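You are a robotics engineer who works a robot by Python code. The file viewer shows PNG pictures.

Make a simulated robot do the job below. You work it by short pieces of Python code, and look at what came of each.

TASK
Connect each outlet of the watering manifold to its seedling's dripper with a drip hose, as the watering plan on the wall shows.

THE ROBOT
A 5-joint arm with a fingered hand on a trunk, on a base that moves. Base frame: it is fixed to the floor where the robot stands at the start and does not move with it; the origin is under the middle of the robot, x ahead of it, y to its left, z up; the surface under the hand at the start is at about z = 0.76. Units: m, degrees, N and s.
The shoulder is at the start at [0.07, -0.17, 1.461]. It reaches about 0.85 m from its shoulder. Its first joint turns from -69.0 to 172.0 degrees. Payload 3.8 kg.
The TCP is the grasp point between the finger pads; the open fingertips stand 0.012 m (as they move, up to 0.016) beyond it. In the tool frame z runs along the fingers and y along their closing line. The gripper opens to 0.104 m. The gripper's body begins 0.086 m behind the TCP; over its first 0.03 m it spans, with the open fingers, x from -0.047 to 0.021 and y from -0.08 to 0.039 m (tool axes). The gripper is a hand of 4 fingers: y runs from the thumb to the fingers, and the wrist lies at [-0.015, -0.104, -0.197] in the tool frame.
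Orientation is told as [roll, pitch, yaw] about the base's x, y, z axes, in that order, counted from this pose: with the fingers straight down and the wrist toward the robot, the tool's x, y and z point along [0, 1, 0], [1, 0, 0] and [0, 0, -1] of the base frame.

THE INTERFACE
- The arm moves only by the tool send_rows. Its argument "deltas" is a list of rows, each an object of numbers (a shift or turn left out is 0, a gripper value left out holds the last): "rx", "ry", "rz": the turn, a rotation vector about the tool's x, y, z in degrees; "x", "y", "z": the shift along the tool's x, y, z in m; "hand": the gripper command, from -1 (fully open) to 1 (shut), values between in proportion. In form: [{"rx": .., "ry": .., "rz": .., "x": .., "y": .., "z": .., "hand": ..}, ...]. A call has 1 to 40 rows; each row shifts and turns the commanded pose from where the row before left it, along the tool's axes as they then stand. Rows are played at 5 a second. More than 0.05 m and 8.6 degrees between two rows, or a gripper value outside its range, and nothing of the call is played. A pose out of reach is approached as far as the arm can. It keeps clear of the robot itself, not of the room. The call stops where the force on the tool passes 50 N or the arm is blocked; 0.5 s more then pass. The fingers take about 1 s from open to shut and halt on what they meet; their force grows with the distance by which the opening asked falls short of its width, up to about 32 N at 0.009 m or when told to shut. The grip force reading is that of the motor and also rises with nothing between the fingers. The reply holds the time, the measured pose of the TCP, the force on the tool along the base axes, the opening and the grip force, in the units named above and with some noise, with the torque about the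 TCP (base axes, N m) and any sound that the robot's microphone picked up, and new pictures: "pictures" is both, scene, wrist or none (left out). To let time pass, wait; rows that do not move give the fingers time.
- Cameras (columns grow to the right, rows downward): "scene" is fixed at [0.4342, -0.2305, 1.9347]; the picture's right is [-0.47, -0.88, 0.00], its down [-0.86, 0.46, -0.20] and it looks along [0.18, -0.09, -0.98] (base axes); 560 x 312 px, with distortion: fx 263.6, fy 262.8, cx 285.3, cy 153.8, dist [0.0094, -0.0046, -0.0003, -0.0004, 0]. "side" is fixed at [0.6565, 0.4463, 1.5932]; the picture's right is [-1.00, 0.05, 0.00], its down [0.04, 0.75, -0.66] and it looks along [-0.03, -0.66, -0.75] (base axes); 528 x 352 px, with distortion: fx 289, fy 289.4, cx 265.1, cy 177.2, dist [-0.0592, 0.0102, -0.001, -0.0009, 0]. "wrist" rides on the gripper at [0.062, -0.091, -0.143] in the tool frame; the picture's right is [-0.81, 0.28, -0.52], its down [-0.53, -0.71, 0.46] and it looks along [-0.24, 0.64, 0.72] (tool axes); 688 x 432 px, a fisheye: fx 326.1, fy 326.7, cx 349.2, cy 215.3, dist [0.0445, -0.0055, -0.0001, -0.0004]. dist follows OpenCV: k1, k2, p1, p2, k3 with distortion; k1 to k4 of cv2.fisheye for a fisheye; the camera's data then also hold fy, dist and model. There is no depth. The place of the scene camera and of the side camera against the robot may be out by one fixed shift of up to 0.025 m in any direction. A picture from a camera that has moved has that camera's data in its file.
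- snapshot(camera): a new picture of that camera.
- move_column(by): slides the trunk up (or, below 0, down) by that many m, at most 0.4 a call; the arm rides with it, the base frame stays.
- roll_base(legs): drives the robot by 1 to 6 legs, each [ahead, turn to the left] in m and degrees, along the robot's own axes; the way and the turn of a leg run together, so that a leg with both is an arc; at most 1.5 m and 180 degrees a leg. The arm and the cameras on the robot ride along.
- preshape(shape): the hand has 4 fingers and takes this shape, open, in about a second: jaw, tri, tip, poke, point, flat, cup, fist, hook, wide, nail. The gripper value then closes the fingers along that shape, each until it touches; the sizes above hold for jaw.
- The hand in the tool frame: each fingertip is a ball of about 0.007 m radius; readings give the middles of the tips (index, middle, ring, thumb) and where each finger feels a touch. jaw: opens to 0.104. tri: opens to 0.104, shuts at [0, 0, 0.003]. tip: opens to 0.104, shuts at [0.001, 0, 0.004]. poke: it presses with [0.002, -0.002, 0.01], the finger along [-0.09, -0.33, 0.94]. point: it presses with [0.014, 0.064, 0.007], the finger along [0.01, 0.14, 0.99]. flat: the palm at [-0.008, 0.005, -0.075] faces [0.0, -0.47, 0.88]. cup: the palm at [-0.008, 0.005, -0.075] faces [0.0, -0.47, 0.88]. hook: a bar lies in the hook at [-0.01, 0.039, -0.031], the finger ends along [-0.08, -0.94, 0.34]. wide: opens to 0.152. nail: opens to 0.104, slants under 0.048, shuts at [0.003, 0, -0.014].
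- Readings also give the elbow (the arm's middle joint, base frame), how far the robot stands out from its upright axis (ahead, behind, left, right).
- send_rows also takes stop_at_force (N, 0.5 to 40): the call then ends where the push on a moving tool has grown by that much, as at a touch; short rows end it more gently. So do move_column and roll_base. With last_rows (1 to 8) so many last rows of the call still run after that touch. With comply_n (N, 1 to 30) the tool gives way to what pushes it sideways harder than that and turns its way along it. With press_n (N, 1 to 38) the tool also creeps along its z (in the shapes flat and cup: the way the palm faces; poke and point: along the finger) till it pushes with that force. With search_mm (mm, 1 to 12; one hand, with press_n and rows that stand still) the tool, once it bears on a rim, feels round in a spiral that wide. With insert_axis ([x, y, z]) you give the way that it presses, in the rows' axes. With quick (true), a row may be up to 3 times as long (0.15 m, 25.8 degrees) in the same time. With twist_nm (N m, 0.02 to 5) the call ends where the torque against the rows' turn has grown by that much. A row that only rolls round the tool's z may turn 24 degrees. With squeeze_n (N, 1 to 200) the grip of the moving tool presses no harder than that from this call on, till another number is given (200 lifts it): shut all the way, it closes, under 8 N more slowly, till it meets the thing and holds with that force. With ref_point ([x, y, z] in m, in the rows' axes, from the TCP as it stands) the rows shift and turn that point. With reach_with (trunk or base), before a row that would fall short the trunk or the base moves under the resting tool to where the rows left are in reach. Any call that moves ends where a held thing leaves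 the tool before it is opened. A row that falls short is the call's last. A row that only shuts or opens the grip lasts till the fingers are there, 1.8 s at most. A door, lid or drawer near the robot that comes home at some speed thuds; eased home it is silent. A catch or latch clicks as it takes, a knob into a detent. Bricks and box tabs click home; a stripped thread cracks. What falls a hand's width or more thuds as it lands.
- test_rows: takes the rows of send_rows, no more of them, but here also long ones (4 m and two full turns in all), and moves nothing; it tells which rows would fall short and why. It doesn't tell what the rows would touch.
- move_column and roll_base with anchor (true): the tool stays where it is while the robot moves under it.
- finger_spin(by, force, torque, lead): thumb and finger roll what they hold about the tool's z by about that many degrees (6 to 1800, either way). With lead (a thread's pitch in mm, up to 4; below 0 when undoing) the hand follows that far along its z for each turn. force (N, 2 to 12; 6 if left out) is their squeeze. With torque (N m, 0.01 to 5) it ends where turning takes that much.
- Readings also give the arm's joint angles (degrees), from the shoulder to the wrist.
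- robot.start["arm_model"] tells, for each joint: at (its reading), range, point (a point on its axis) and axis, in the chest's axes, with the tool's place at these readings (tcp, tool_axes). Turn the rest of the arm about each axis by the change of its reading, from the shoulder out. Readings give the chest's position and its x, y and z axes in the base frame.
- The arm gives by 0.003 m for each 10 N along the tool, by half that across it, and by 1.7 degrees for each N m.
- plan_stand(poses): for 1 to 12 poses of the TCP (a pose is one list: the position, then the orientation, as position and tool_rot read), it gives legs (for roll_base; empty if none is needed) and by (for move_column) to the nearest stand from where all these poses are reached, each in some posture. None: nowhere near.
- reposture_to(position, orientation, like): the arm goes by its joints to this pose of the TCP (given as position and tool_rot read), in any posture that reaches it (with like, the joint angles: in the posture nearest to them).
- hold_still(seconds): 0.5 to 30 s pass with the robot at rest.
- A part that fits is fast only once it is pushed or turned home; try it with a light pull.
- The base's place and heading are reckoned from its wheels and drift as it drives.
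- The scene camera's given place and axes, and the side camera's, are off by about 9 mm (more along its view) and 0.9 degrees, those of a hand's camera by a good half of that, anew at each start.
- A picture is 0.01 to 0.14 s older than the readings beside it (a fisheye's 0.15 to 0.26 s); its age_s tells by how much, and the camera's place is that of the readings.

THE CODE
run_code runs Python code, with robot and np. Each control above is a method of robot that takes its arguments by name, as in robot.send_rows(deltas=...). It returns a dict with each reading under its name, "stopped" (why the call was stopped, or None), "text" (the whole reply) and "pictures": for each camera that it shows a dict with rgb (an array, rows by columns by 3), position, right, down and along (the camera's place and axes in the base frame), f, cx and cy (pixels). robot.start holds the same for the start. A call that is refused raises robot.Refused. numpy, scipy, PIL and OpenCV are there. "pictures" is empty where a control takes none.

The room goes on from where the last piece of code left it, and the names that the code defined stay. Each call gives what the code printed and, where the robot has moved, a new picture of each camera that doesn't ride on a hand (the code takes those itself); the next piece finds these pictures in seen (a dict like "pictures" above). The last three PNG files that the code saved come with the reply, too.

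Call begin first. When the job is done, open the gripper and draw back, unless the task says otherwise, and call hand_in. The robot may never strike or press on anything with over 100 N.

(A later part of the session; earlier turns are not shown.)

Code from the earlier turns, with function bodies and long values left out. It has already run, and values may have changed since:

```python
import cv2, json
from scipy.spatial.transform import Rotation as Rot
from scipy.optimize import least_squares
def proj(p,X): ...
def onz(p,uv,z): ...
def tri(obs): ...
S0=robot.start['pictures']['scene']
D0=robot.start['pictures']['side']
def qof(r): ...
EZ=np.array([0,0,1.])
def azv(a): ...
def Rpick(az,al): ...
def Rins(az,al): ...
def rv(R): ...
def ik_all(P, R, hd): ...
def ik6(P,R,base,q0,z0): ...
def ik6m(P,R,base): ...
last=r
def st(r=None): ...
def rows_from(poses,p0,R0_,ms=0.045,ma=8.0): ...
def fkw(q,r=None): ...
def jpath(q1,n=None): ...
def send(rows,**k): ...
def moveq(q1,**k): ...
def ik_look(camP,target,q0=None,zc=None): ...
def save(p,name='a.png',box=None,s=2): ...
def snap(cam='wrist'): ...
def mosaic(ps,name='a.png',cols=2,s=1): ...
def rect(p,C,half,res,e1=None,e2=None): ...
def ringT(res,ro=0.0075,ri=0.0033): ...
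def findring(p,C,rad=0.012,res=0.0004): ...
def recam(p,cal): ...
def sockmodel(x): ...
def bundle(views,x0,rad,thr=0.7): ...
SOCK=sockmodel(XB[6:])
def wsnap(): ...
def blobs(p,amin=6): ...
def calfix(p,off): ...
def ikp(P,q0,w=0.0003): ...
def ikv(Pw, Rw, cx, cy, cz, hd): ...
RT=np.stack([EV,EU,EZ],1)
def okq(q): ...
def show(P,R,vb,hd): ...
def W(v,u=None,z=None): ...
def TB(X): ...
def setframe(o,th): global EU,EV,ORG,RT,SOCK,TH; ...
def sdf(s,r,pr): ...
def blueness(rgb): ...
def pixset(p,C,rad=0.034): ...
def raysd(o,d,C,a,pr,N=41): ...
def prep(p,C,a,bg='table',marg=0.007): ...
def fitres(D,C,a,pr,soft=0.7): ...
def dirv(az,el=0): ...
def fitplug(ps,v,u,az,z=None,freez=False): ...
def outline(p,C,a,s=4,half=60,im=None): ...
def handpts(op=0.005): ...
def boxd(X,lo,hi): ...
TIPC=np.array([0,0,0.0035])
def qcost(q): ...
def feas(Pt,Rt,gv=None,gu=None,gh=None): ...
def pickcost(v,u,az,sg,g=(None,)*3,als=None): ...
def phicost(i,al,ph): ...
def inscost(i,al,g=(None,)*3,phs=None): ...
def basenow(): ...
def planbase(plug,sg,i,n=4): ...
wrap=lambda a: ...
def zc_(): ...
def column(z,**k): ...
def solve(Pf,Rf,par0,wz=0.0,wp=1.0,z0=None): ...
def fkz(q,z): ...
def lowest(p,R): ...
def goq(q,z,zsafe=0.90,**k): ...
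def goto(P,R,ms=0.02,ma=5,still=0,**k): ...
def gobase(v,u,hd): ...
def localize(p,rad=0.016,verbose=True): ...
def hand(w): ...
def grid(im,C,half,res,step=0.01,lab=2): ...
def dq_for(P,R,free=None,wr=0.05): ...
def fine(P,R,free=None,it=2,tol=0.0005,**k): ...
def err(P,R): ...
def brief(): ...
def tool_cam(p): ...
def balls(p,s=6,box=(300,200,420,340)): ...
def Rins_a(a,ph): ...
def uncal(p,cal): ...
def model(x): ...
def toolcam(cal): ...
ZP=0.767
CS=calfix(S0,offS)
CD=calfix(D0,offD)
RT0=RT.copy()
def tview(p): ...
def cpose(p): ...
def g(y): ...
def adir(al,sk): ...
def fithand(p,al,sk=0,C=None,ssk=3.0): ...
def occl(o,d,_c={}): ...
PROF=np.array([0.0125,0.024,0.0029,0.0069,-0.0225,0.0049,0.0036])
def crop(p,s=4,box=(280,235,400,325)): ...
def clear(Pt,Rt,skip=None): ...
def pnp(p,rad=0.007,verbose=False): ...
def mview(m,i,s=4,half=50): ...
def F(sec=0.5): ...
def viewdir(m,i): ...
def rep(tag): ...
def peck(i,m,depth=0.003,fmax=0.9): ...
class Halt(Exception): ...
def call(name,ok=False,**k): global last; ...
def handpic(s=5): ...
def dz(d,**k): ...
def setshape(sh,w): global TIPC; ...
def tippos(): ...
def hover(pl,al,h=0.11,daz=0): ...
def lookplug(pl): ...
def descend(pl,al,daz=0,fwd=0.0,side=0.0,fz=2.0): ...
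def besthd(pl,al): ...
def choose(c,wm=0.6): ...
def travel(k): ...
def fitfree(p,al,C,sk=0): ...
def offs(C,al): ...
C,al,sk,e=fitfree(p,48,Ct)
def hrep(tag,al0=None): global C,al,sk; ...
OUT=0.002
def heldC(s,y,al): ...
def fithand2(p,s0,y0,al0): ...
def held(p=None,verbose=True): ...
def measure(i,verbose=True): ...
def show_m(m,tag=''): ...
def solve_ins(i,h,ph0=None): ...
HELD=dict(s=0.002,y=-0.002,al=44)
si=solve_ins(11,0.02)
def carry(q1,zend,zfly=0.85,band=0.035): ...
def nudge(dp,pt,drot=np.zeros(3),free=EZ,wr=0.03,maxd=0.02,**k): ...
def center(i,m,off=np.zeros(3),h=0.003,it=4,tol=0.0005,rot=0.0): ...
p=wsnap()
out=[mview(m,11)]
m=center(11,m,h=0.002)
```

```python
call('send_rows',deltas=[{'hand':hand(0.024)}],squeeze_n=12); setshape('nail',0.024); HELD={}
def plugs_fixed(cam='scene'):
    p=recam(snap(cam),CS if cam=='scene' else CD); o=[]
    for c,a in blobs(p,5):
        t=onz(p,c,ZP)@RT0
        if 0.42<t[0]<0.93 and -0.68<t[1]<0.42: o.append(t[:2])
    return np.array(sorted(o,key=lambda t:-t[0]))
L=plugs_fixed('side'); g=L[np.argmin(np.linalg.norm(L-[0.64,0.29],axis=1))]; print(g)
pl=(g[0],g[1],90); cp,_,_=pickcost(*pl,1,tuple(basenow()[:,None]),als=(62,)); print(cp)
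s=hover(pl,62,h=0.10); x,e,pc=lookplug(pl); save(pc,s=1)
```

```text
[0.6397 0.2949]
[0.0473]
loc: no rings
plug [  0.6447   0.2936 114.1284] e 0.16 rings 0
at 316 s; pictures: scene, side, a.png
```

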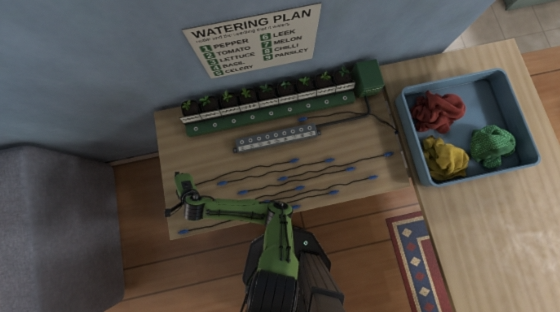

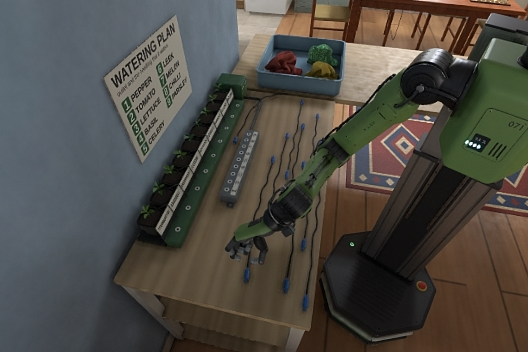

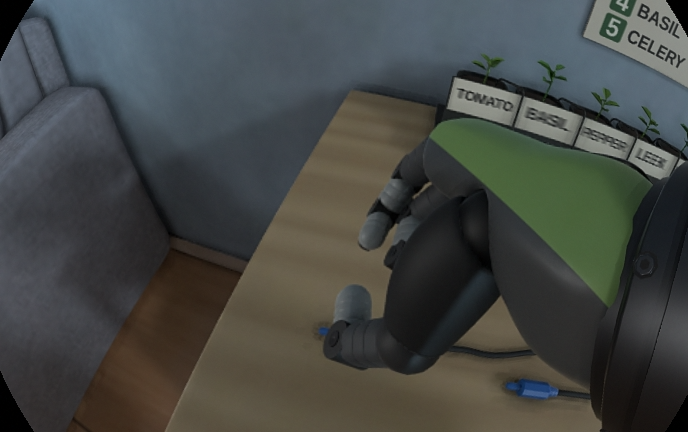

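```python
def hover(pl,al,h=0.055,back=0.055,daz=0):
    c=W(pl[0],pl[1],ZP)-back*azv(pl[2])+[0,0,h]
    best=None
    for da in (0,-5,5,-10,10,-16,16):
        s=solve(lambda R:c-R@TIPC,lambda a:Rpick(pl[2]+daz+da,a),al,wp=0.3); s['c']+=(da/6)**2
        if best is None or s['c']<best['c']: best=s
        if best['c']<1: break
    s=best
    if not s['c']<12: raise Halt(f"hover not reachable {s['c']:.1f}")
    near=np.linalg.norm(np.array(last['position'])-s['P'])<0.16
    goq(s['q'],s['z'],zsafe=0.76+h-0.01 if near else 0.90); return s
def lookplug(pl,loc=True):
    F(); p=wsnap()
    if loc: localize(p,verbose=False)
    pc,ids=pnp(p); x,e=fitplug([pc],*pl[:3]); C=W(x[0],x[1],ZP); D=prep(pc,C,dirv(x[2]),marg=0.003); mm=raysd(D[0],D[1],C,dirv(x[2]),PROF)<0
    iou=np.minimum(mm,D[2]>0.5).sum()/max(1,np.maximum(mm,D[2]>0.5).sum()); print('plug',x[:3].round(4),'iou %.2f'%iou,'rings',len(ids))
    return x,iou,pc
s=hover(pl,62); x,iou,pc=lookplug(pl); out=[outline(pc,W(x[0],x[1],ZP),dirv(x[2]),3,60)]
assert iou>0.8
s,f0=descend(x,62,fz=4.0); p=wsnap(); out.append(crop(p,3,(300,215,430,335)))
call('send_rows',deltas=[{'hand':1.0},{},{}],squeeze_n=10); brief(); p=wsnap(); out.append(crop(p,3,(300,215,430,335)))
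dz(0.015); F(); brief(); p=wsnap(); out.append(crop(p,3,(300,215,430,335)))
mosaic([np.hstack(out)],cols=1)
```

```text
plug [ 0.6392  0.2947 98.3303] iou 0.96 rings 4
al 62.0 err (array([-0.5,  1.3, -0.9]), array([-0.7, -0.4,  0.2])) tip z 0.7681 F [ 0.1 -1.5  4.5] touch [None, [-0.0099, 0.004, -0.0237], None, [-0.0012, -0.0216, -0.0072]]
contact_force: [0.2, -0.1, 2.0] | mean force: [-0.15, -0.12, 3.13] | moment: [0.03, 0.06, -0.04] | fingertips: [[0.0023, 0.0114, -0.0137], [-0.0096, -0.0036, -0.0558], [-0.0245, -0.006, -0.064], [0.0035, -0.0119, -0.0157]] | touch: [[0.0027, 0.0067, -0.0142], -, -, [0.002, -0.0081, -0.0141]] | stops so far: 8, the hardest at 54 N
contact_force: [0.5, 0.1, -1.0] | mean force: [-0.01, 0.16, 0.11] | moment: [0.0, -0.02, 0.01] | fingertips: [[0.0037, 0.0111, -0.013], [-0.0085, -0.0024, -0.0567], [-0.0251, -0.0053, -0.0633], [0.0037, -0.0134, -0.0148]] | touch: [[0.0036, 0.0062, -0.0137], -, -, [0.0036, -0.006, -0.0145]] | stops so far: 8, the hardest at 54 N
at 340 s; pictures: scene, side, a.png
```

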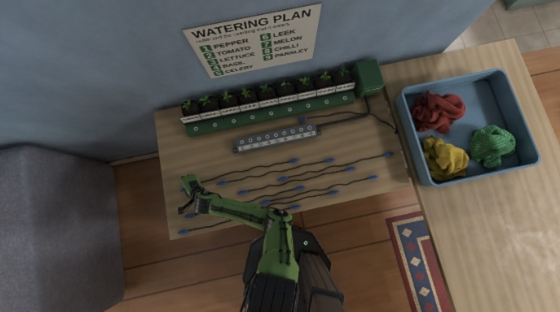

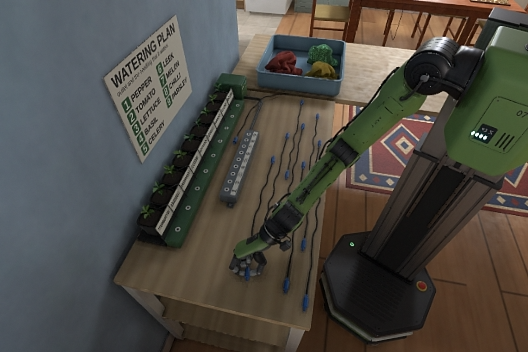

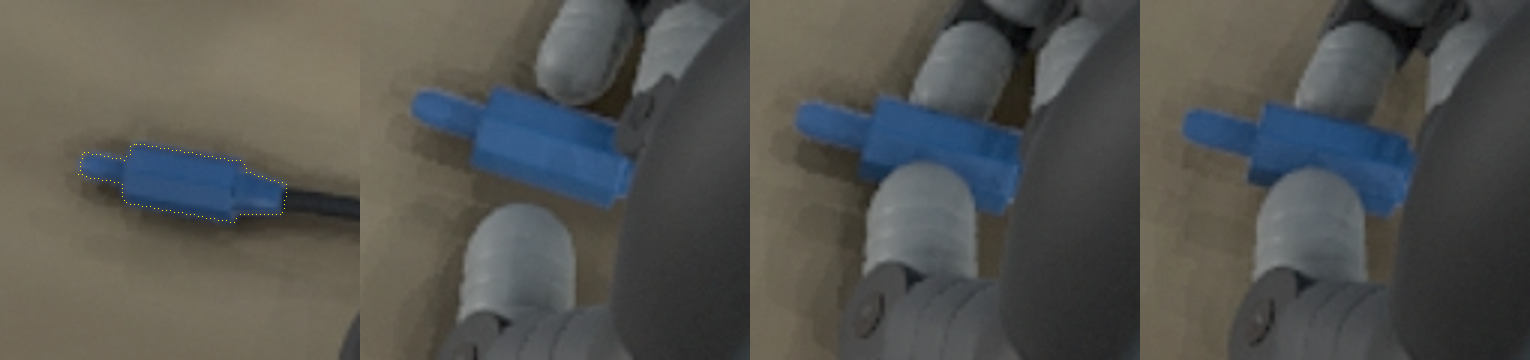

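```python
def thumbmask():
    if last['shape']=='nail': ch=[((.003,-.012,-.0148),.0072),((.003,-.038,-.022),.009),((0,-.04,-.05),.011),((-.003,-.032,-.085),.018)]; ex=[((-.003,-.036,-.06),.016),((-.003,-.034,-.075),.02)]
    else: ch=[((0,-.012,.003),.007),((0,-.023,-.017),.009),((0,-.031,-.048),.011),((-.003,-.032,-.085),.018)]; ex=[((-.003,-.032,-.06),.016),((-.003,-.032,-.075),.02)]
    P=[];r=[]
    for (a,ra),(b,rb) in zip(ch[:-1],ch[1:]):
        for s in np.linspace(0,1,6): P.append(np.array(a)*(1-s)+np.array(b)*s); r.append(ra*(1-s)+rb*s)
    return np.array(P+[e[0] for e in ex]),np.array(r+[e[1] for e in ex])
def occl(o,d):
    P,r=thumbmask(); X=P-o; t=d@X.T; dist=np.sqrt(np.maximum((X**2).sum(1)[None]-t**2,0)); return (dist<r+0.002).any(1)
OUT=0.001; HELD=dict(s=0.0,y=-0.001,al=62); out=[]
def hrep(tag):
    F(); p=held(verbose=False); out.append(outline(tview(p),HELD['C'],adir(HELD['al'],0),3,50)); t=last.get('touch') or [None]*4
    print(tag,f"s {HELD['s']*1e3:.1f} y {HELD['y']*1e3:.1f} al {HELD['al']:.1f} iou {HELD['iou']:.2f}",'g',last['gripper_force'],'tips',last['fingertips'][0],last['fingertips'][3],'touch',t[0],t[3])
hrep('lifted')
call('send_rows',deltas=[{'hand':1.0},{},{},{}],squeeze_n=20); hrep('sq20')
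dz(0.02); q0=qof(last)
for d in (-25,25):
    q=qof(last); q[4]+=d; print(min(lowest(*pp) for pp in jpath(q))); moveq(q); hrep('roll%d'%d)
call('send_rows',deltas=[{'hand':1.0},{},{},{}],squeeze_n=30); hrep('sq30')
mosaic(out,cols=5)
```

```text
lifted s -1.0 y -1.4 al 60.5 iou 0.94 g 4.0 tips [0.0037, 0.0111, -0.013] [0.0037, -0.0134, -0.0148] touch [0.0028, 0.0052, -0.0141] [0.0035, -0.0066, -0.0148]
sq20 s -1.0 y -1.6 al 61.9 iou 0.94 g 9.0 tips [0.0032, 0.0101, -0.0131] [0.0037, -0.0134, -0.0148] touch [0.0033, 0.0047, -0.0141] [0.0031, -0.0084, -0.0154]
0.766590774291929
roll-25 s -1.1 y -1.6 al 64.5 iou 0.92 g 8.9 tips [0.0032, 0.0101, -0.0131] [0.0037, -0.0134, -0.0148] touch [0.0029, 0.0052, -0.014] [0.0031, -0.008, -0.0151]
0.7695522546909571
roll25 s -1.1 y -1.7 al 63.9 iou 0.93 g 9.4 tips [0.0032, 0.0101, -0.0131] [0.0037, -0.0134, -0.0148] touch [0.0031, 0.0051, -0.0136] [0.0028, -0.0078, -0.0156]
sq30 s -1.0 y -1.8 al 64.3 iou 0.93 g 13.6 tips [0.0032, 0.0101, -0.0131] [0.0037, -0.0134, -0.0148] touch [0.0027, 0.0059, -0.0144] [0.0029, -0.0074, -0.0149]
at 351 s; pictures: scene, side, a.png
```

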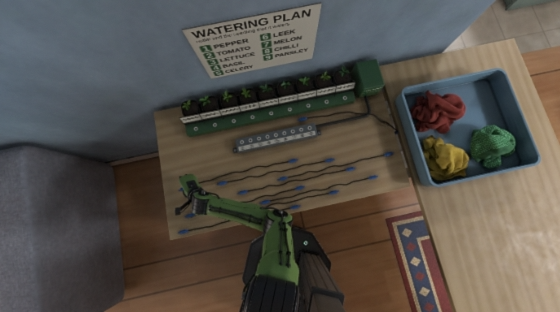

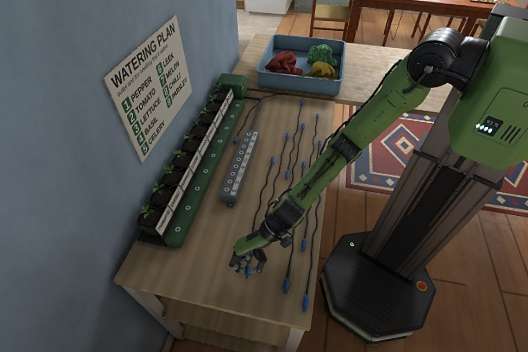

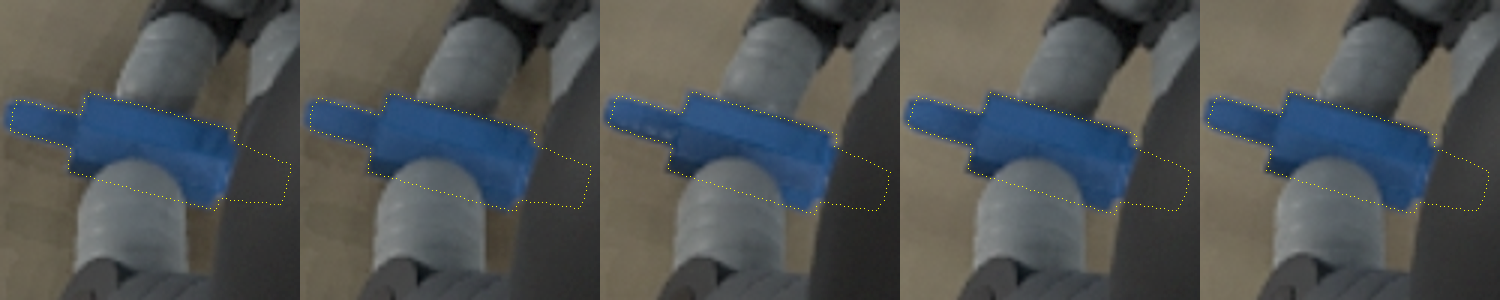

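```python
call('send_rows',deltas=[{'hand':1.0}],squeeze_n=20)
dz(-0.05,stop_at_force=2.5); print(tippos())
call('send_rows',deltas=[{'hand':hand(0.024)},{},{}]); HELD={}; dz(0.12)
def handpts(op=0.004):
    common=[[((-.009,-.003,-.047),.007),((-.01,.002,-.030),.0075),((-.011,.027,-.031),.008),((-.011,.025,-.078),.01)],
        [((-.026,-.007,-.055),.007),((-.028,-.002,-.038),.0075),((-.031,.022,-.039),.008),((-.035,.018,-.082),.01)],
        [((-.033,.012,-.09),.014),((-.03,-.05,-.13),.017)],[((.01,.012,-.088),.014),((0,-.05,-.13),.017)],
        [((-.015,-.068,-.15),.033),((-.015,-.104,-.197),.045)],[((.02,-.085,-.17),.008),((.064,-.096,-.15),.015)]]
    if last['shape']=='nail': ch=[[((.003,.012+op,-.0133),.007),((.005,.029+op,-.016),.007),((.009,.044+op*.7,-.037),.008),((.013,.022,-.076),.011)],[((.003,-.013-op,-.0148),.0072),((.003,-.039-op,-.022),.0085),((0,-.043-op*.6,-.052),.011),((-.003,-.032,-.085),.016)]]
    else: ch=[[((0,.012+op,.004),.007),((.003,.021+op,-.010),.0075),((.008,.029+op*.6,-.035),.0085),((.013,.022,-.076),.011)],[((0,-.013-op,.003),.007),((0,-.027-op,-.017),.0085),((0,-.034-op*.5,-.048),.011),((-.003,-.032,-.085),.016)]]
    P=[];r=[]
    for c in ch+common:
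        for (a,ra),(b,rb) in zip(c[:-1],c[1:]):
            for s in np.linspace(0,1,5): P.append(np.array(a)*(1-s)+np.array(b)*s); r.append(ra*(1-s)+rb*s)
    return np.array(P),np.array(r)
HP,HR=handpts()
# where does the dropped hose run?
ps=[snap('scene') for _ in range(4)]; p=recam(ps[0],CS); p['rgb']=np.mean([x['rgb'] for x in ps],0).astype(np.uint8)
def frect(p,v,u,z,half,res):
    C=RT0@[v,u,z]; im=rect(p,C,half,res,-RT0[:,1],-RT0[:,0])[0]; im=(255*(im/255.)**0.7).astype(np.uint8)
    return grid(im,W(v,u,z),half,res,0.05,1)
save(frect(p,0.73,-0.42,0.765,(0.27,0.2),0.0006),s=1)
for az in (-90,-110,-130):
    for al in (-60,-75,-89,60,75,89):
        c,z=feas([0.76,-0.57,0.775],RT.T@Rpick(az if al<0 else az+180,al)); print(az,al,np.isfinite(c).sum(),c.min().round(2),end=' | ')
```

```text
[0.6384 0.2972 0.768 ]
-90 -60 200 0.03 | -90 -75 28 0.09 | -90 -89 7 1.2 | -90 60 16 0.52 | -90 75 21 0.76 | -90 89 9 1.1 | -110 -60 148 0.02 | -110 -75 88 0.04 | -110 -89 18 0.09 | -110 60 50 0.03 | -110 75 25 0.3 | -110 89 12 0.12 | -130 -60 73 0.02 | -130 -75 77 0.03 | -130 -89 66 0.04 | -130 60 49 0.04 | -130 75 36 0.08 | -130 89 71 0.04 |
at 359 s; pictures: scene, side, a.png
```

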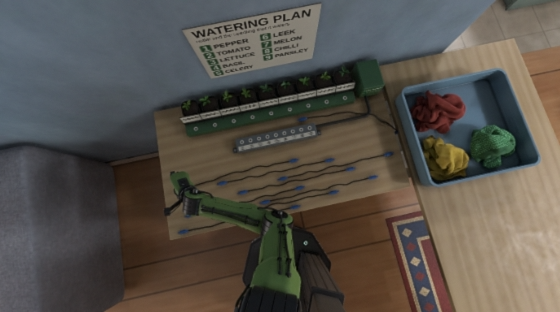

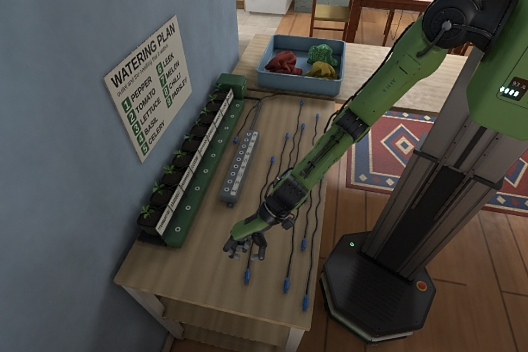

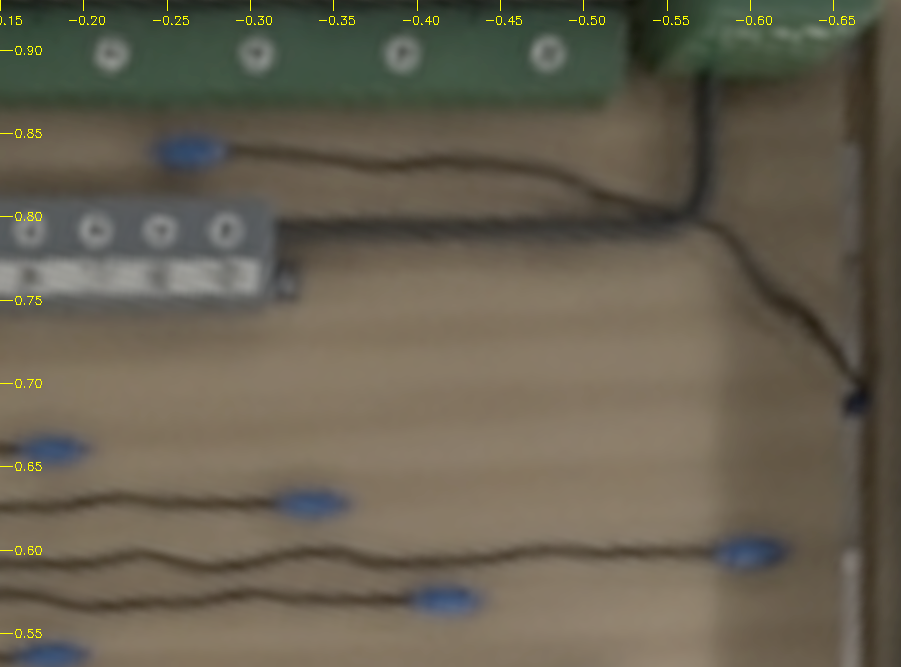

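```python
hp=(0.75,-0.61,-135)
c,z=feas([0.75,-0.61,0.772],RT.T@Rpick(-135,-65)); c2,z=feas([0.70,-0.50,0.772],RT.T@Rpick(-110,-65)); k=choose(c+0.3*np.minimum(c2,3)); travel(k)
s=solve(lambda R:W(0.78,-0.575,0.90)-R@TIPC,lambda a:Rpick(-135,a),-65); print(s['c'],s['q'],s['z'],clear(TB(s['P']),RT.T@s['R']))
goq(s['q'],s['z']+0.02,zsafe=0.91); F(); pa=wsnap(); localize(pa); pa,_=pnp(pa); save(pa,s=1.5)
```

```text
stand 0.10 -0.21 32 cost 0.04 0.29
base [ 0.0994 -0.2112 31.7731]
0.5364163246943843 [ 19.7216  46.8594  55.498  -80.5766  49.5092] 1.3280000000000003 (np.float64(0.051394322070250555), np.float64(0.05500000000000001))
loc [17] shift [ 1.34 -1.46 -0.11] res mm 0.0
at 371 s; pictures: scene, side, a.png
```

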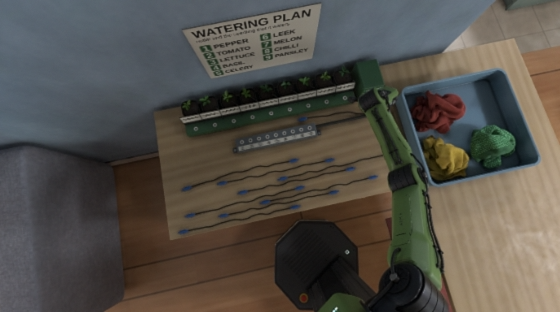

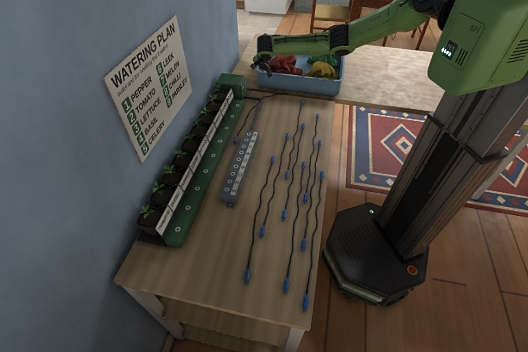

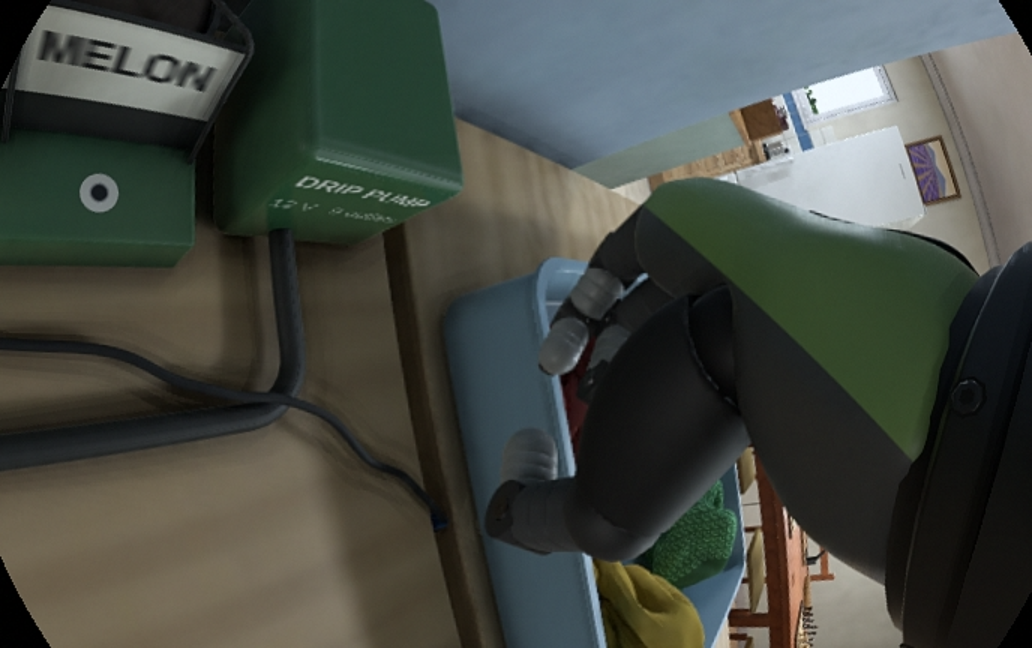

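```python
s=solve(lambda R:W(0.70,-0.54,0.86)-R@TIPC,lambda a:Rpick(-125,a),-65); print(s['c'],s['q'],s['z'],clear(TB(s['P']),RT.T@s['R']))
goq(s['q'],s['z'],zsafe=0.87); F(); pb=wsnap(); pb,_=pnp(pb)
from scipy.ndimage import map_coordinates, gaussian_filter
def dark(p,uv):
    g=gaussian_filter(p['rgb'][...,0].astype(float),1.0); uv=np.atleast_2d(uv); return map_coordinates(g,[uv[:,1],uv[:,0]],order=1,cval=255)
pts=[]
for uv in [(200,387),(315,410),(330,419),(345,433),(365,458),(385,470),(405,481),(420,495)]:
    uv=(np.array(uv)+.5)/1.5-.5; Z=np.arange(0.758,0.80,0.0005); X=np.array([onz(pa,uv,z) for z in Z]); d=dark(pb,proj(pb,X)); w=np.maximum(d.min()+8-d,0); z=(w*Z).sum()/w.sum(); pts.append(onz(pa,uv,z)); print(TB(pts[-1]),d.min().round())
im=cv2.resize(pb['rgb'],None,fx=1.5,fy=1.5)
for X in pts: cv2.circle(im,tuple((proj(pb,X)*1.5).astype(int)),2,(255,255,0),-1)
save(im,s=1)
```

```text
0.11337119842221194 [ -1.7586  42.9769  72.1327 -74.4211  58.5319] 1.3760000000000003 (np.float64(0.09215714985811219), np.float64(0.05500000000000001))
[ 0.8054 -0.5147  0.78  ] 24.0
[ 0.7871 -0.5716  0.7845] 29.0
[ 0.7812 -0.5799  0.7841] 25.0
[ 0.7723 -0.5886  0.7826] 26.0
[ 0.7561 -0.6008  0.7793] 26.0
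[ 0.746  -0.614   0.7779] 15.0
[ 0.7353 -0.6293  0.7752] 19.0
[ 0.7222 -0.6431  0.7702] 16.0
at 375 s; pictures: scene, side, a.png
```

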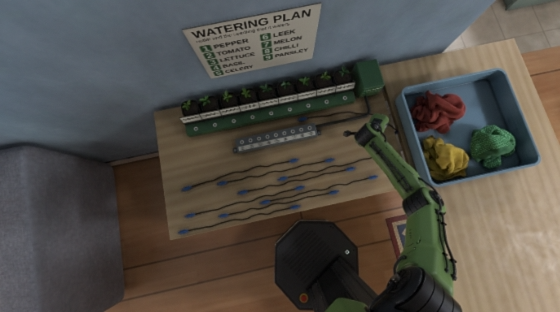

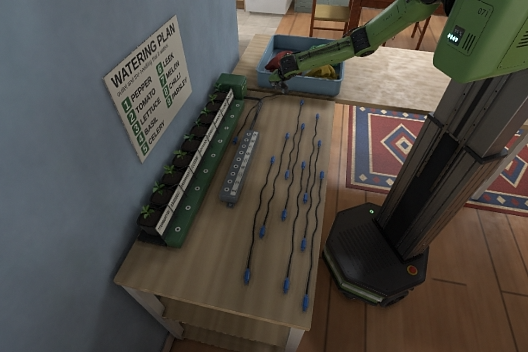

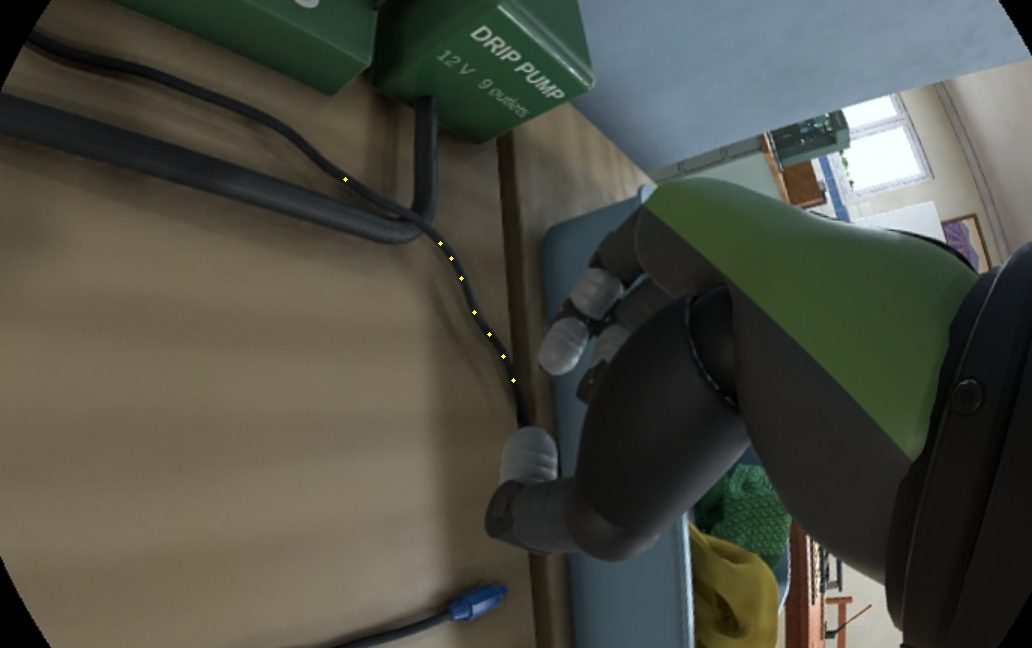

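```python
c=W(0.7575,-0.6000,0.7775)
s=solve(lambda R:c-R@TIPC,lambda a:Rpick(-135,a),-68); print(s['c'],s['q'],s['z'],s['par'],clear(TB(s['P']),RT.T@s['R']))
assert s['c']<3
goq(s['q'],s['z']+0.04,zsafe=0.80); off=zc_()-s['z']; fine(s['P']+[0,0,off],s['R'],free=s['R'][:,1],tol=0.001)
e=err(s['P'],s['R']); dz(-e[0][2]/1e3,stop_at_force=2.5); F(); print(err(s['P'],s['R']),last.get('touch'),last['stopped'])
out=[crop(wsnap(),3,(290,190,440,340))]
call('send_rows',deltas=[{'hand':1.0},{},{}],squeeze_n=12); brief(); out.append(crop(wsnap(),3,(290,190,440,340)))
dz(0.04,stop_at_force=4); F(); brief(); out.append(crop(wsnap(),3,(290,190,440,340))); mosaic(out,cols=3)
```

```text
0.3018381446433381 [ 16.5468  45.05    45.4323 -67.1271  53.6012] 1.2720000000000002 -67.0 (np.float64(0.00966028103833861), np.float64(0.05500000000000001))
(array([-0. ,  0.1, -1.7]), array([-0.1,  0. , -0.2])) None None
contact_force: [-0.4, -0.2, 0.7] | mean force: [0.07, 0.0, -0.02] | moment: [-0.01, 0.02, 0.0] | fingertips: [[0.0046, 0.0044, -0.0138], [-0.0075, -0.0037, -0.0532], [-0.0243, -0.0065, -0.0608], [0.0026, -0.0116, -0.0155]] | stops so far: 8, the hardest at 54 N
contact_force: [0.0, 0.8, -0.8] | mean force: [0.07, -0.24, -0.11] | moment: [-0.01, 0.0, -0.01] | fingertips: [[0.0046, 0.0044, -0.0138], [-0.008, -0.0032, -0.0587], [-0.0244, -0.0038, -0.0664], [0.0026, -0.0116, -0.0155]] | stops so far: 8, the hardest at 54 N
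at 391 s; pictures: scene, side, a.png
```

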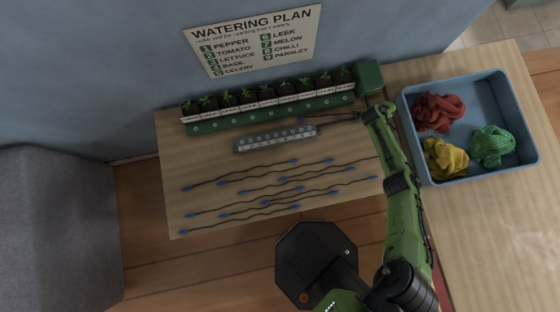

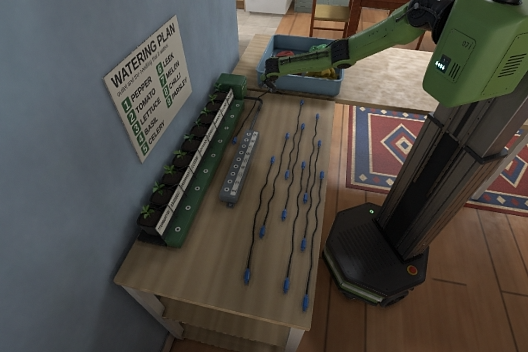

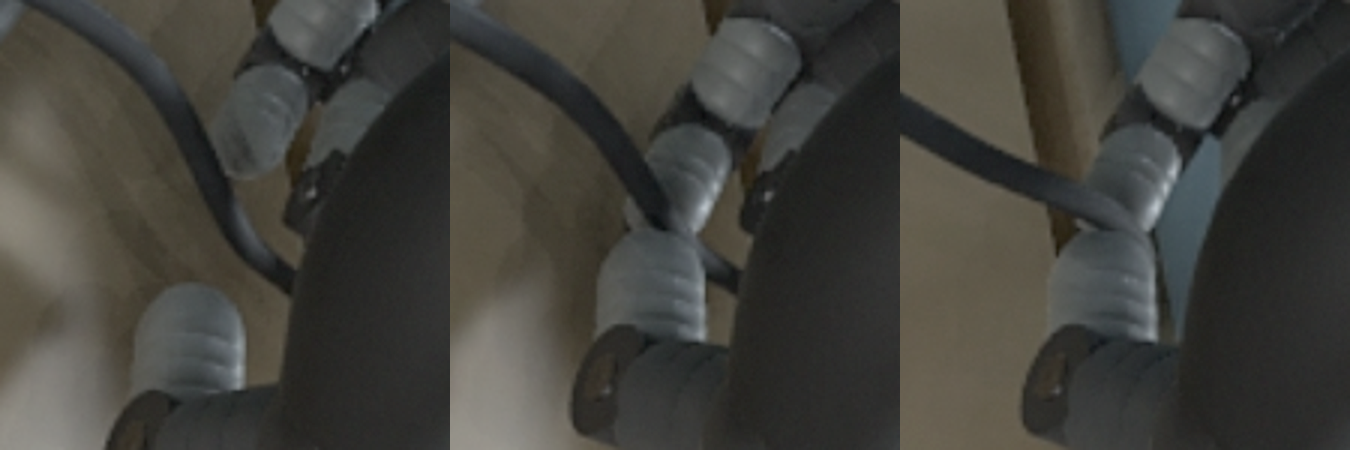

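```python
dz(0.04,stop_at_force=4); F(); brief(); p=wsnap()
def fixedview(name='b.png',s=4,bs=(240,50,440,200),bd=(170,50,370,200)):
    o=[]
    for cam,b in (('scene',bs),('side',bd)):
        rgb=np.mean([snap(cam)['rgb'] for _ in range(2)],0); o.append((255*(rgb[b[1]:b[3],b[0]:b[2]]/255.)**0.75).astype(np.uint8))
    mosaic(o,name,s=s)
fixedview(s=3.5); save(p,s=1)
```

```text
contact_force: [-0.3, -0.3, -0.3] | mean force: [0.57, -0.19, -0.22] | moment: [-0.02, -0.01, -0.02] | fingertips: [[0.0046, 0.0044, -0.0138], [-0.008, -0.0032, -0.0587], [-0.0244, -0.0038, -0.0664], [0.0026, -0.0116, -0.0155]] | stops so far: 8, the hardest at 54 N
at 395 s; pictures: scene, side, b.png, a.png
```

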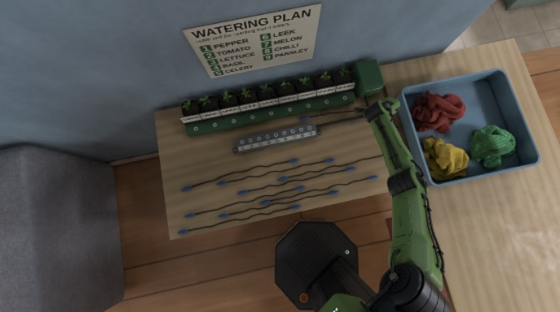

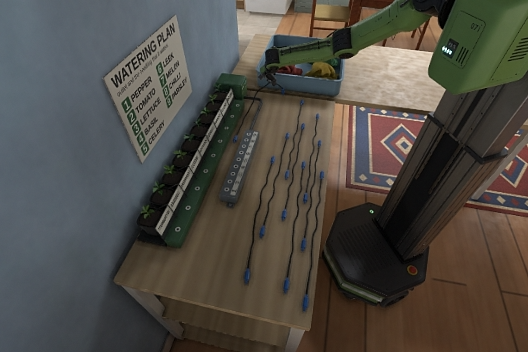

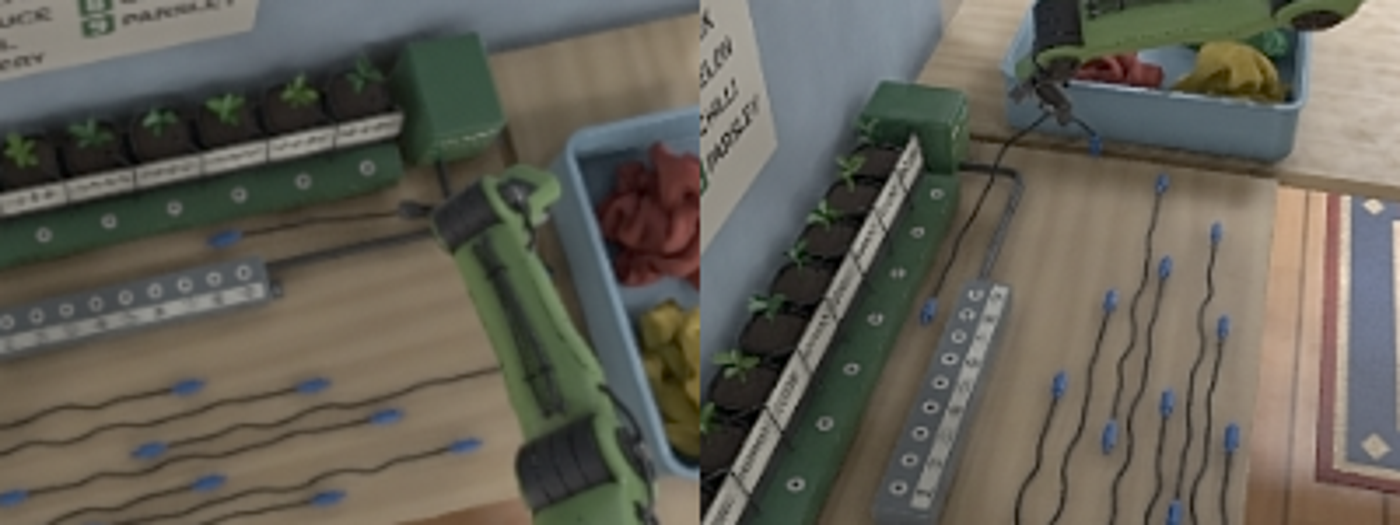

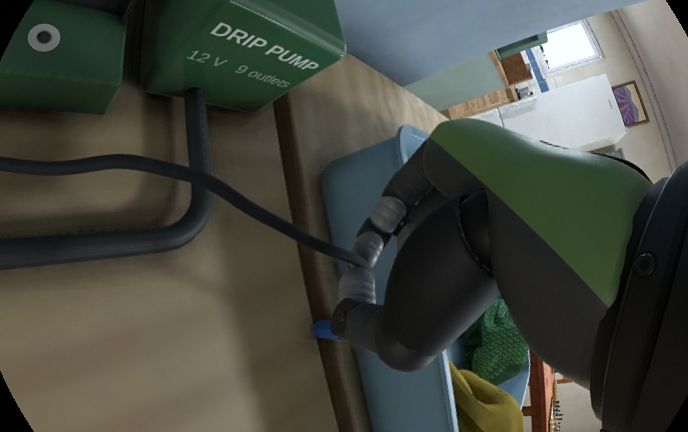

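```python
def ik_soft(P,R,q0,wr=0.03):
    def f(q):
        p,Rr=fkw(q); return np.r_[(p+Rr@TIPC-P),rv(Rr@R.T)*wr,(q-q0)*2e-5]
    s=least_squares(f,np.clip(q0,[-54,0,26,-104,-164],[109,84,134,104,164]),bounds=([-55,-1,25,-105,-165],[110,85,135,105,165])); return s.x,np.linalg.norm(s.fun[:3]),np.degrees(np.linalg.norm(s.fun[3:6])/wr)
def line(Pt,R=None,step=0.02,ma=4,**k):
    """fingertips along a straight line to table point Pt; orientation only as well as 5 joints allow"""
    q=qof(last); p0,R0_=fkw(q); t0=p0+R0_@TIPC; t1=W(Pt)+(t0-W(tippos())); R=R0_ if R is None else R; w=rv(R@R0_.T)
    n=int(max(1,np.ceil(np.linalg.norm(t1-t0)/step),np.ceil(np.degrees(np.linalg.norm(w))/ma))); poses=[]
    for t in np.linspace(0,1,n+1)[1:]:
        q,e,a=ik_soft(t0+(t1-t0)*t,Rot.from_rotvec(w*t).as_matrix()@R0_,q)
        if e>0.006: raise Halt('line out of reach')
        poses.append(fkw(q))
    r=send(rows_from(poses,p0,R0_),**k); print('at',tippos().round(3),'q',qof(last),'ang err %.0f'%a); return r
dz(0.10); line([0.72,-0.55,1.04]); line([0.70,-0.50,1.13]); F(1.0); fixedview(s=3.5,bd=(170,0,370,150))
```

```text
at [ 0.721 -0.551  1.042] q [  4.6  49.1  79.7 -96.6  60.2] ang err 7
at [ 0.7   -0.5    1.128] q [  -8.1   58.5  109.3 -104.4   68.5] ang err 17
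at 403 s; pictures: scene, side, b.png
```

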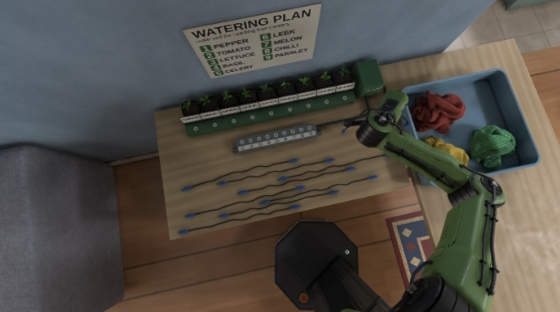

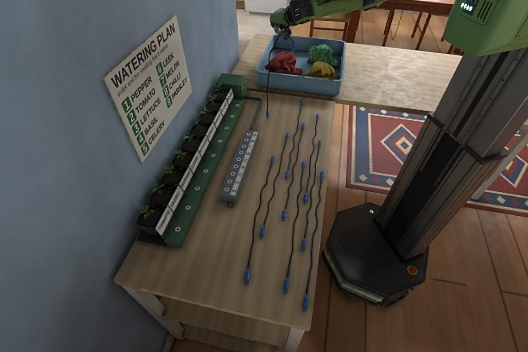

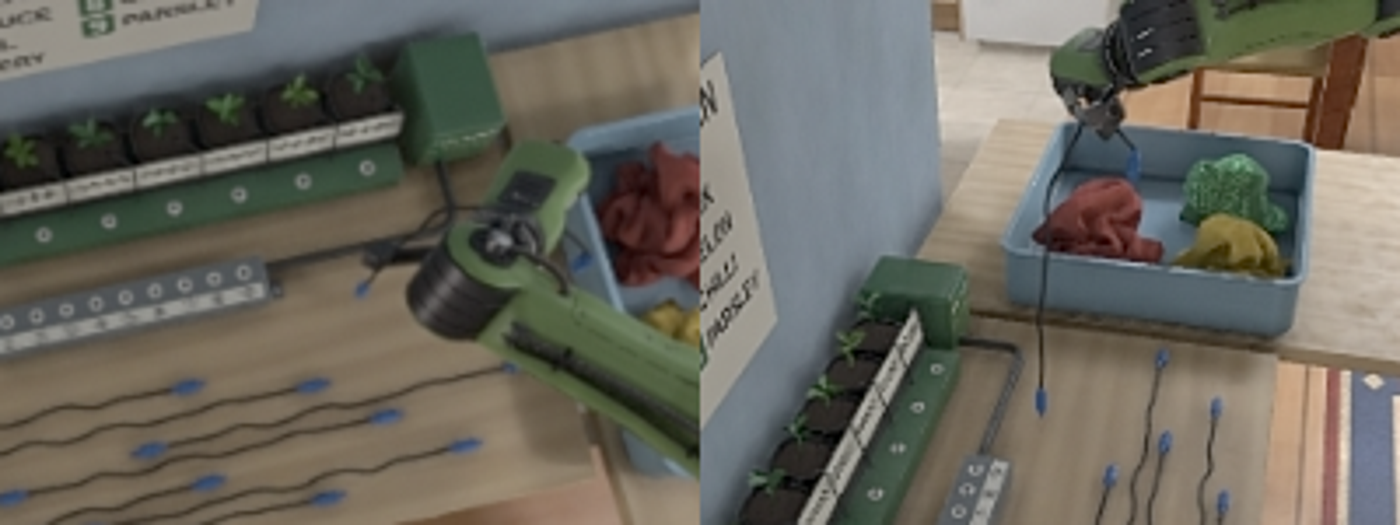

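```python
def plugs3d():
    a=recam(snap('scene'),CS);b=recam(snap('side'),CD); o=[]
    for ca,_ in blobs(a,3):
        for cb,_ in blobs(b,3):
            X,e=tri([(a,ca),(b,cb)]); t=X@RT0
            if max(np.abs(e[0]).max(),np.abs(e[1]).max())<1.0 and 0.74<t[2]<1.3 and 0.4<t[0]<0.95 and -0.68<t[1]<0.42: o.append(t)
    return np.array(o)
line([0.69,-0.30,1.15],Rpick(-95,-55)); line([0.69,-0.16,1.15],Rpick(-90,-50)); F(2.0)
L=plugs3d(); print(L[L[:,2]>0.778]); fixedview(s=3.5,bd=(170,30,370,220),bs=(200,50,400,240))
```

```text
at [ 0.689 -0.3    1.151] q [  10.1   34.6  121.8 -105.7   21.2] ang err 16
at [ 0.692 -0.161  1.149] q [  22.5   15.2  113.2 -104.5    7.3] ang err 35
[[0.579  0.0656 1.1165]
 [0.5431 0.0113 1.1066]
 [0.5087 0.198  1.0504]]
at 410 s; pictures: scene, side, b.png
```

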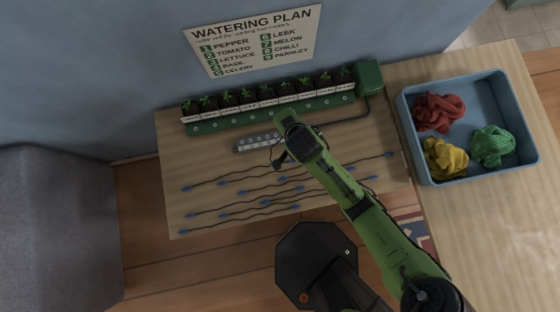

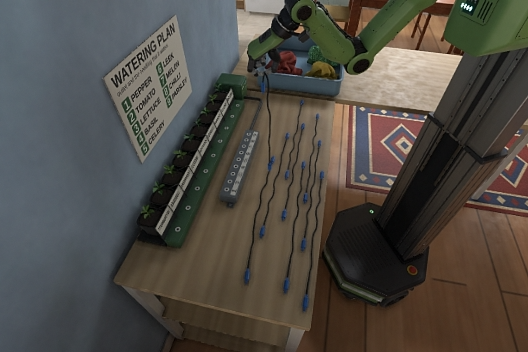

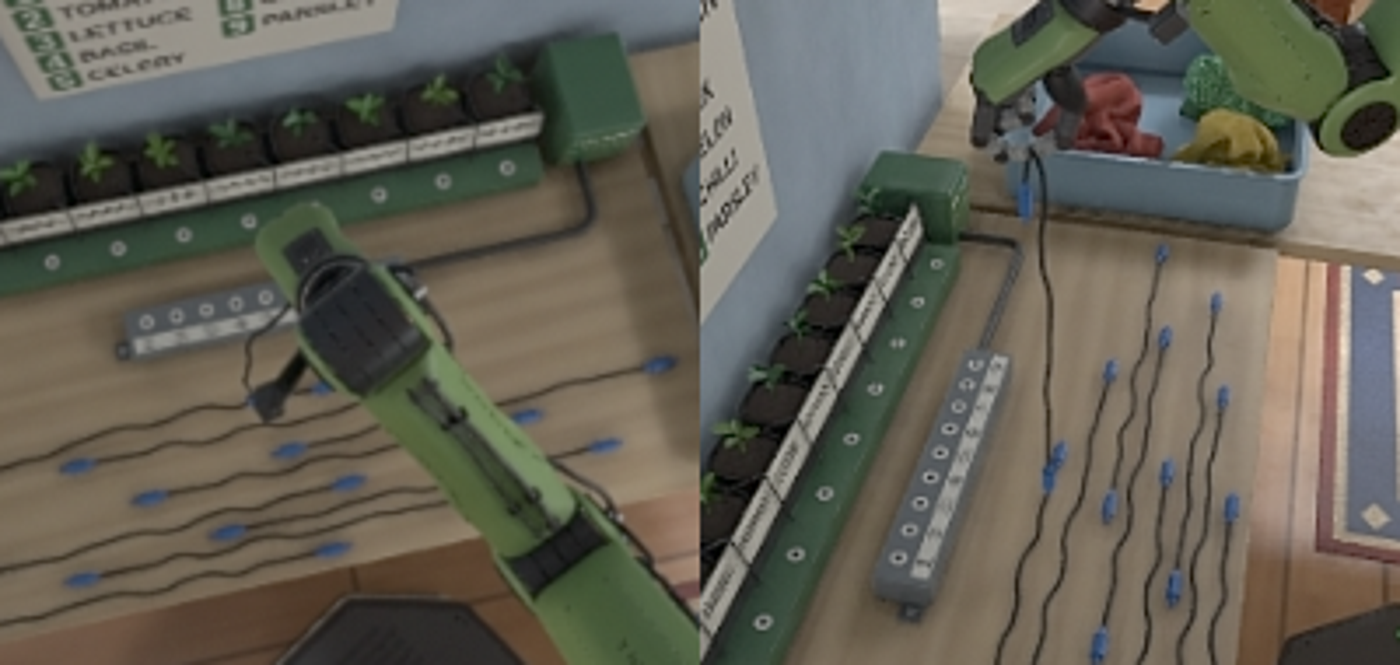

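```python
X,e=tri([(recam(S0,CS),(272,165)),(recam(D0,CD),(269.4,167))]); X=X@RT0; print(X,e)
t=tippos(); off=X-t
line([0.716-off[0],-0.07-off[1],1.15]); F(1.5)
dz(0.785-X[2]); F(0.6); t=tippos()
line([0.735,t[1]-0.06,t[2]-0.03],Rpick(-90,-55),step=0.012); dz(-0.04)
line([0.725,t[1]-0.14,t[2]-0.08],Rpick(-90,-58),step=0.015); dz(-0.06)
line([0.715,t[1]-0.22,t[2]-0.16],Rpick(-90,-60),step=0.015); dz(-0.05)
line([0.712,t[1]-0.27,t[2]-0.22],Rpick(-90,-60),step=0.015); F(); fixedview(s=3.5,bd=(170,60,370,220),bs=(220,60,420,220))
```

```text
[ 0.6501 -0.0867  0.8242] [array([-0.1, -0.3]), array([0.4, 0.1])]
at [ 0.758 -0.143  1.151] q [ 31.8  14.9  96.8 -97.    4.9] ang err 0
at [ 0.736 -0.204  1.081] q [ 24.1  20.3 101.8 -99.7  10.5] ang err 25
at [ 0.727 -0.285  1.032] q [ 15.7  29.8 107.1 -99.5  16. ] ang err 13
at [ 0.715 -0.363  0.952] q [  4.3  39.7 109.6 -94.5  25.4] ang err 3
at [ 0.713 -0.413  0.893] q [ -2.8  46.2 108.6 -89.7  31.3] ang err 2
at 429 s; pictures: scene, side, b.png
```

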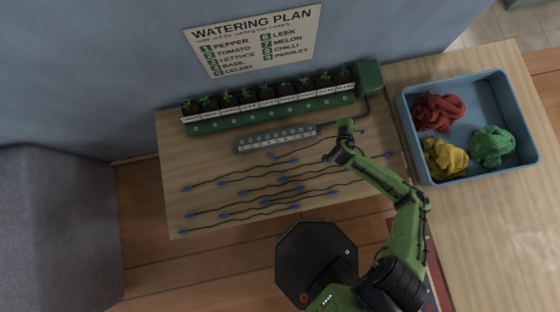

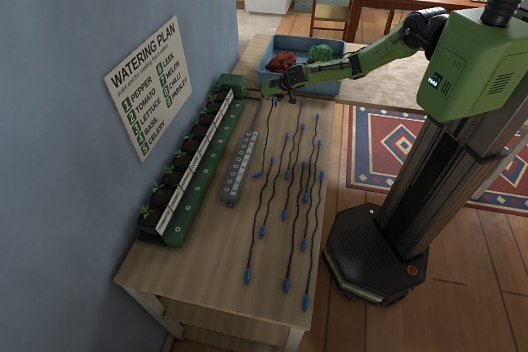

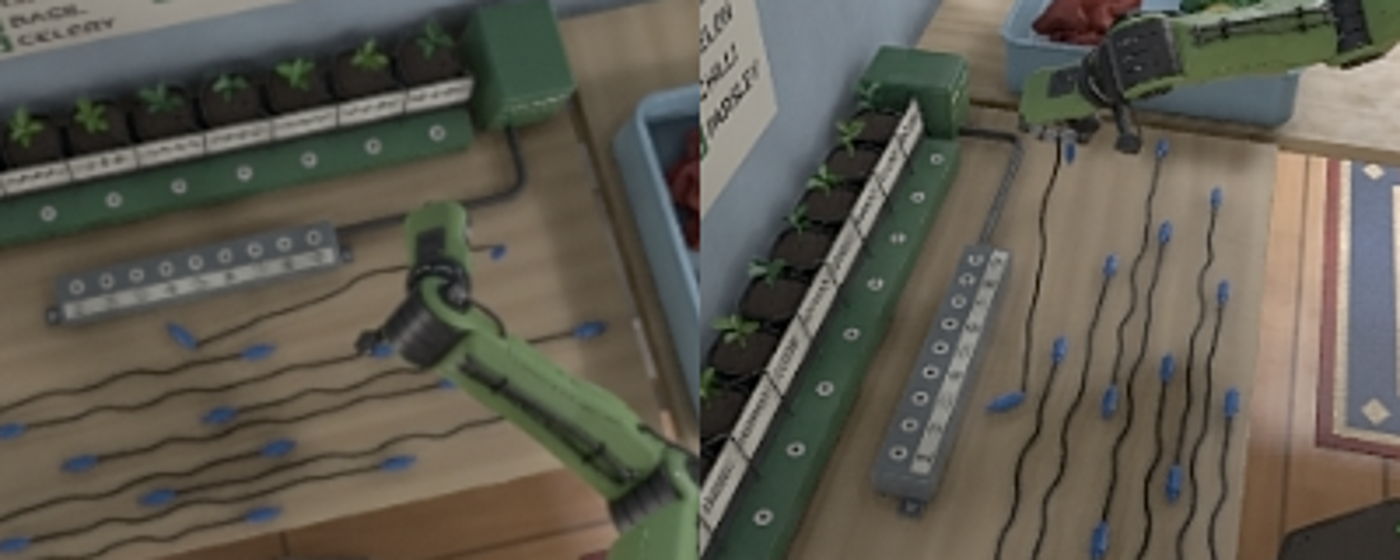

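```python
line([0.712,-0.475,0.885],Rpick(-90,-60),step=0.012); F(0.6)
L=plugs3d(); print(L[(L[:,0]>0.66)&(L[:,1]<-0.4)])
line([0.712,-0.48,0.85],Rpick(-90,-60),step=0.008)
line([0.712,-0.455,0.82],Rpick(-90,-60),step=0.008)
line([0.712,-0.44,0.79],Rpick(-90,-60),step=0.008,stop_at_force=4); F(); save(wsnap(),s=1); fixedview(s=3.5,bd=(170,60,370,220),bs=(220,60,420,220))
```

```text
at [ 0.713 -0.474  0.883] q [-13.3  55.5 106.6 -81.8  42. ] ang err 8
[]
at [ 0.711 -0.481  0.849] q [-14.2  53.3 101.9 -75.5  41.7] ang err 5
at [ 0.713 -0.455  0.822] q [ -9.2  46.7  97.8 -73.9  36. ] ang err 1
at [ 0.712 -0.441  0.791] q [ -7.   42.2  92.9 -70.   32.9] ang err 3
at 436 s; pictures: scene, side, a.png, b.png
```

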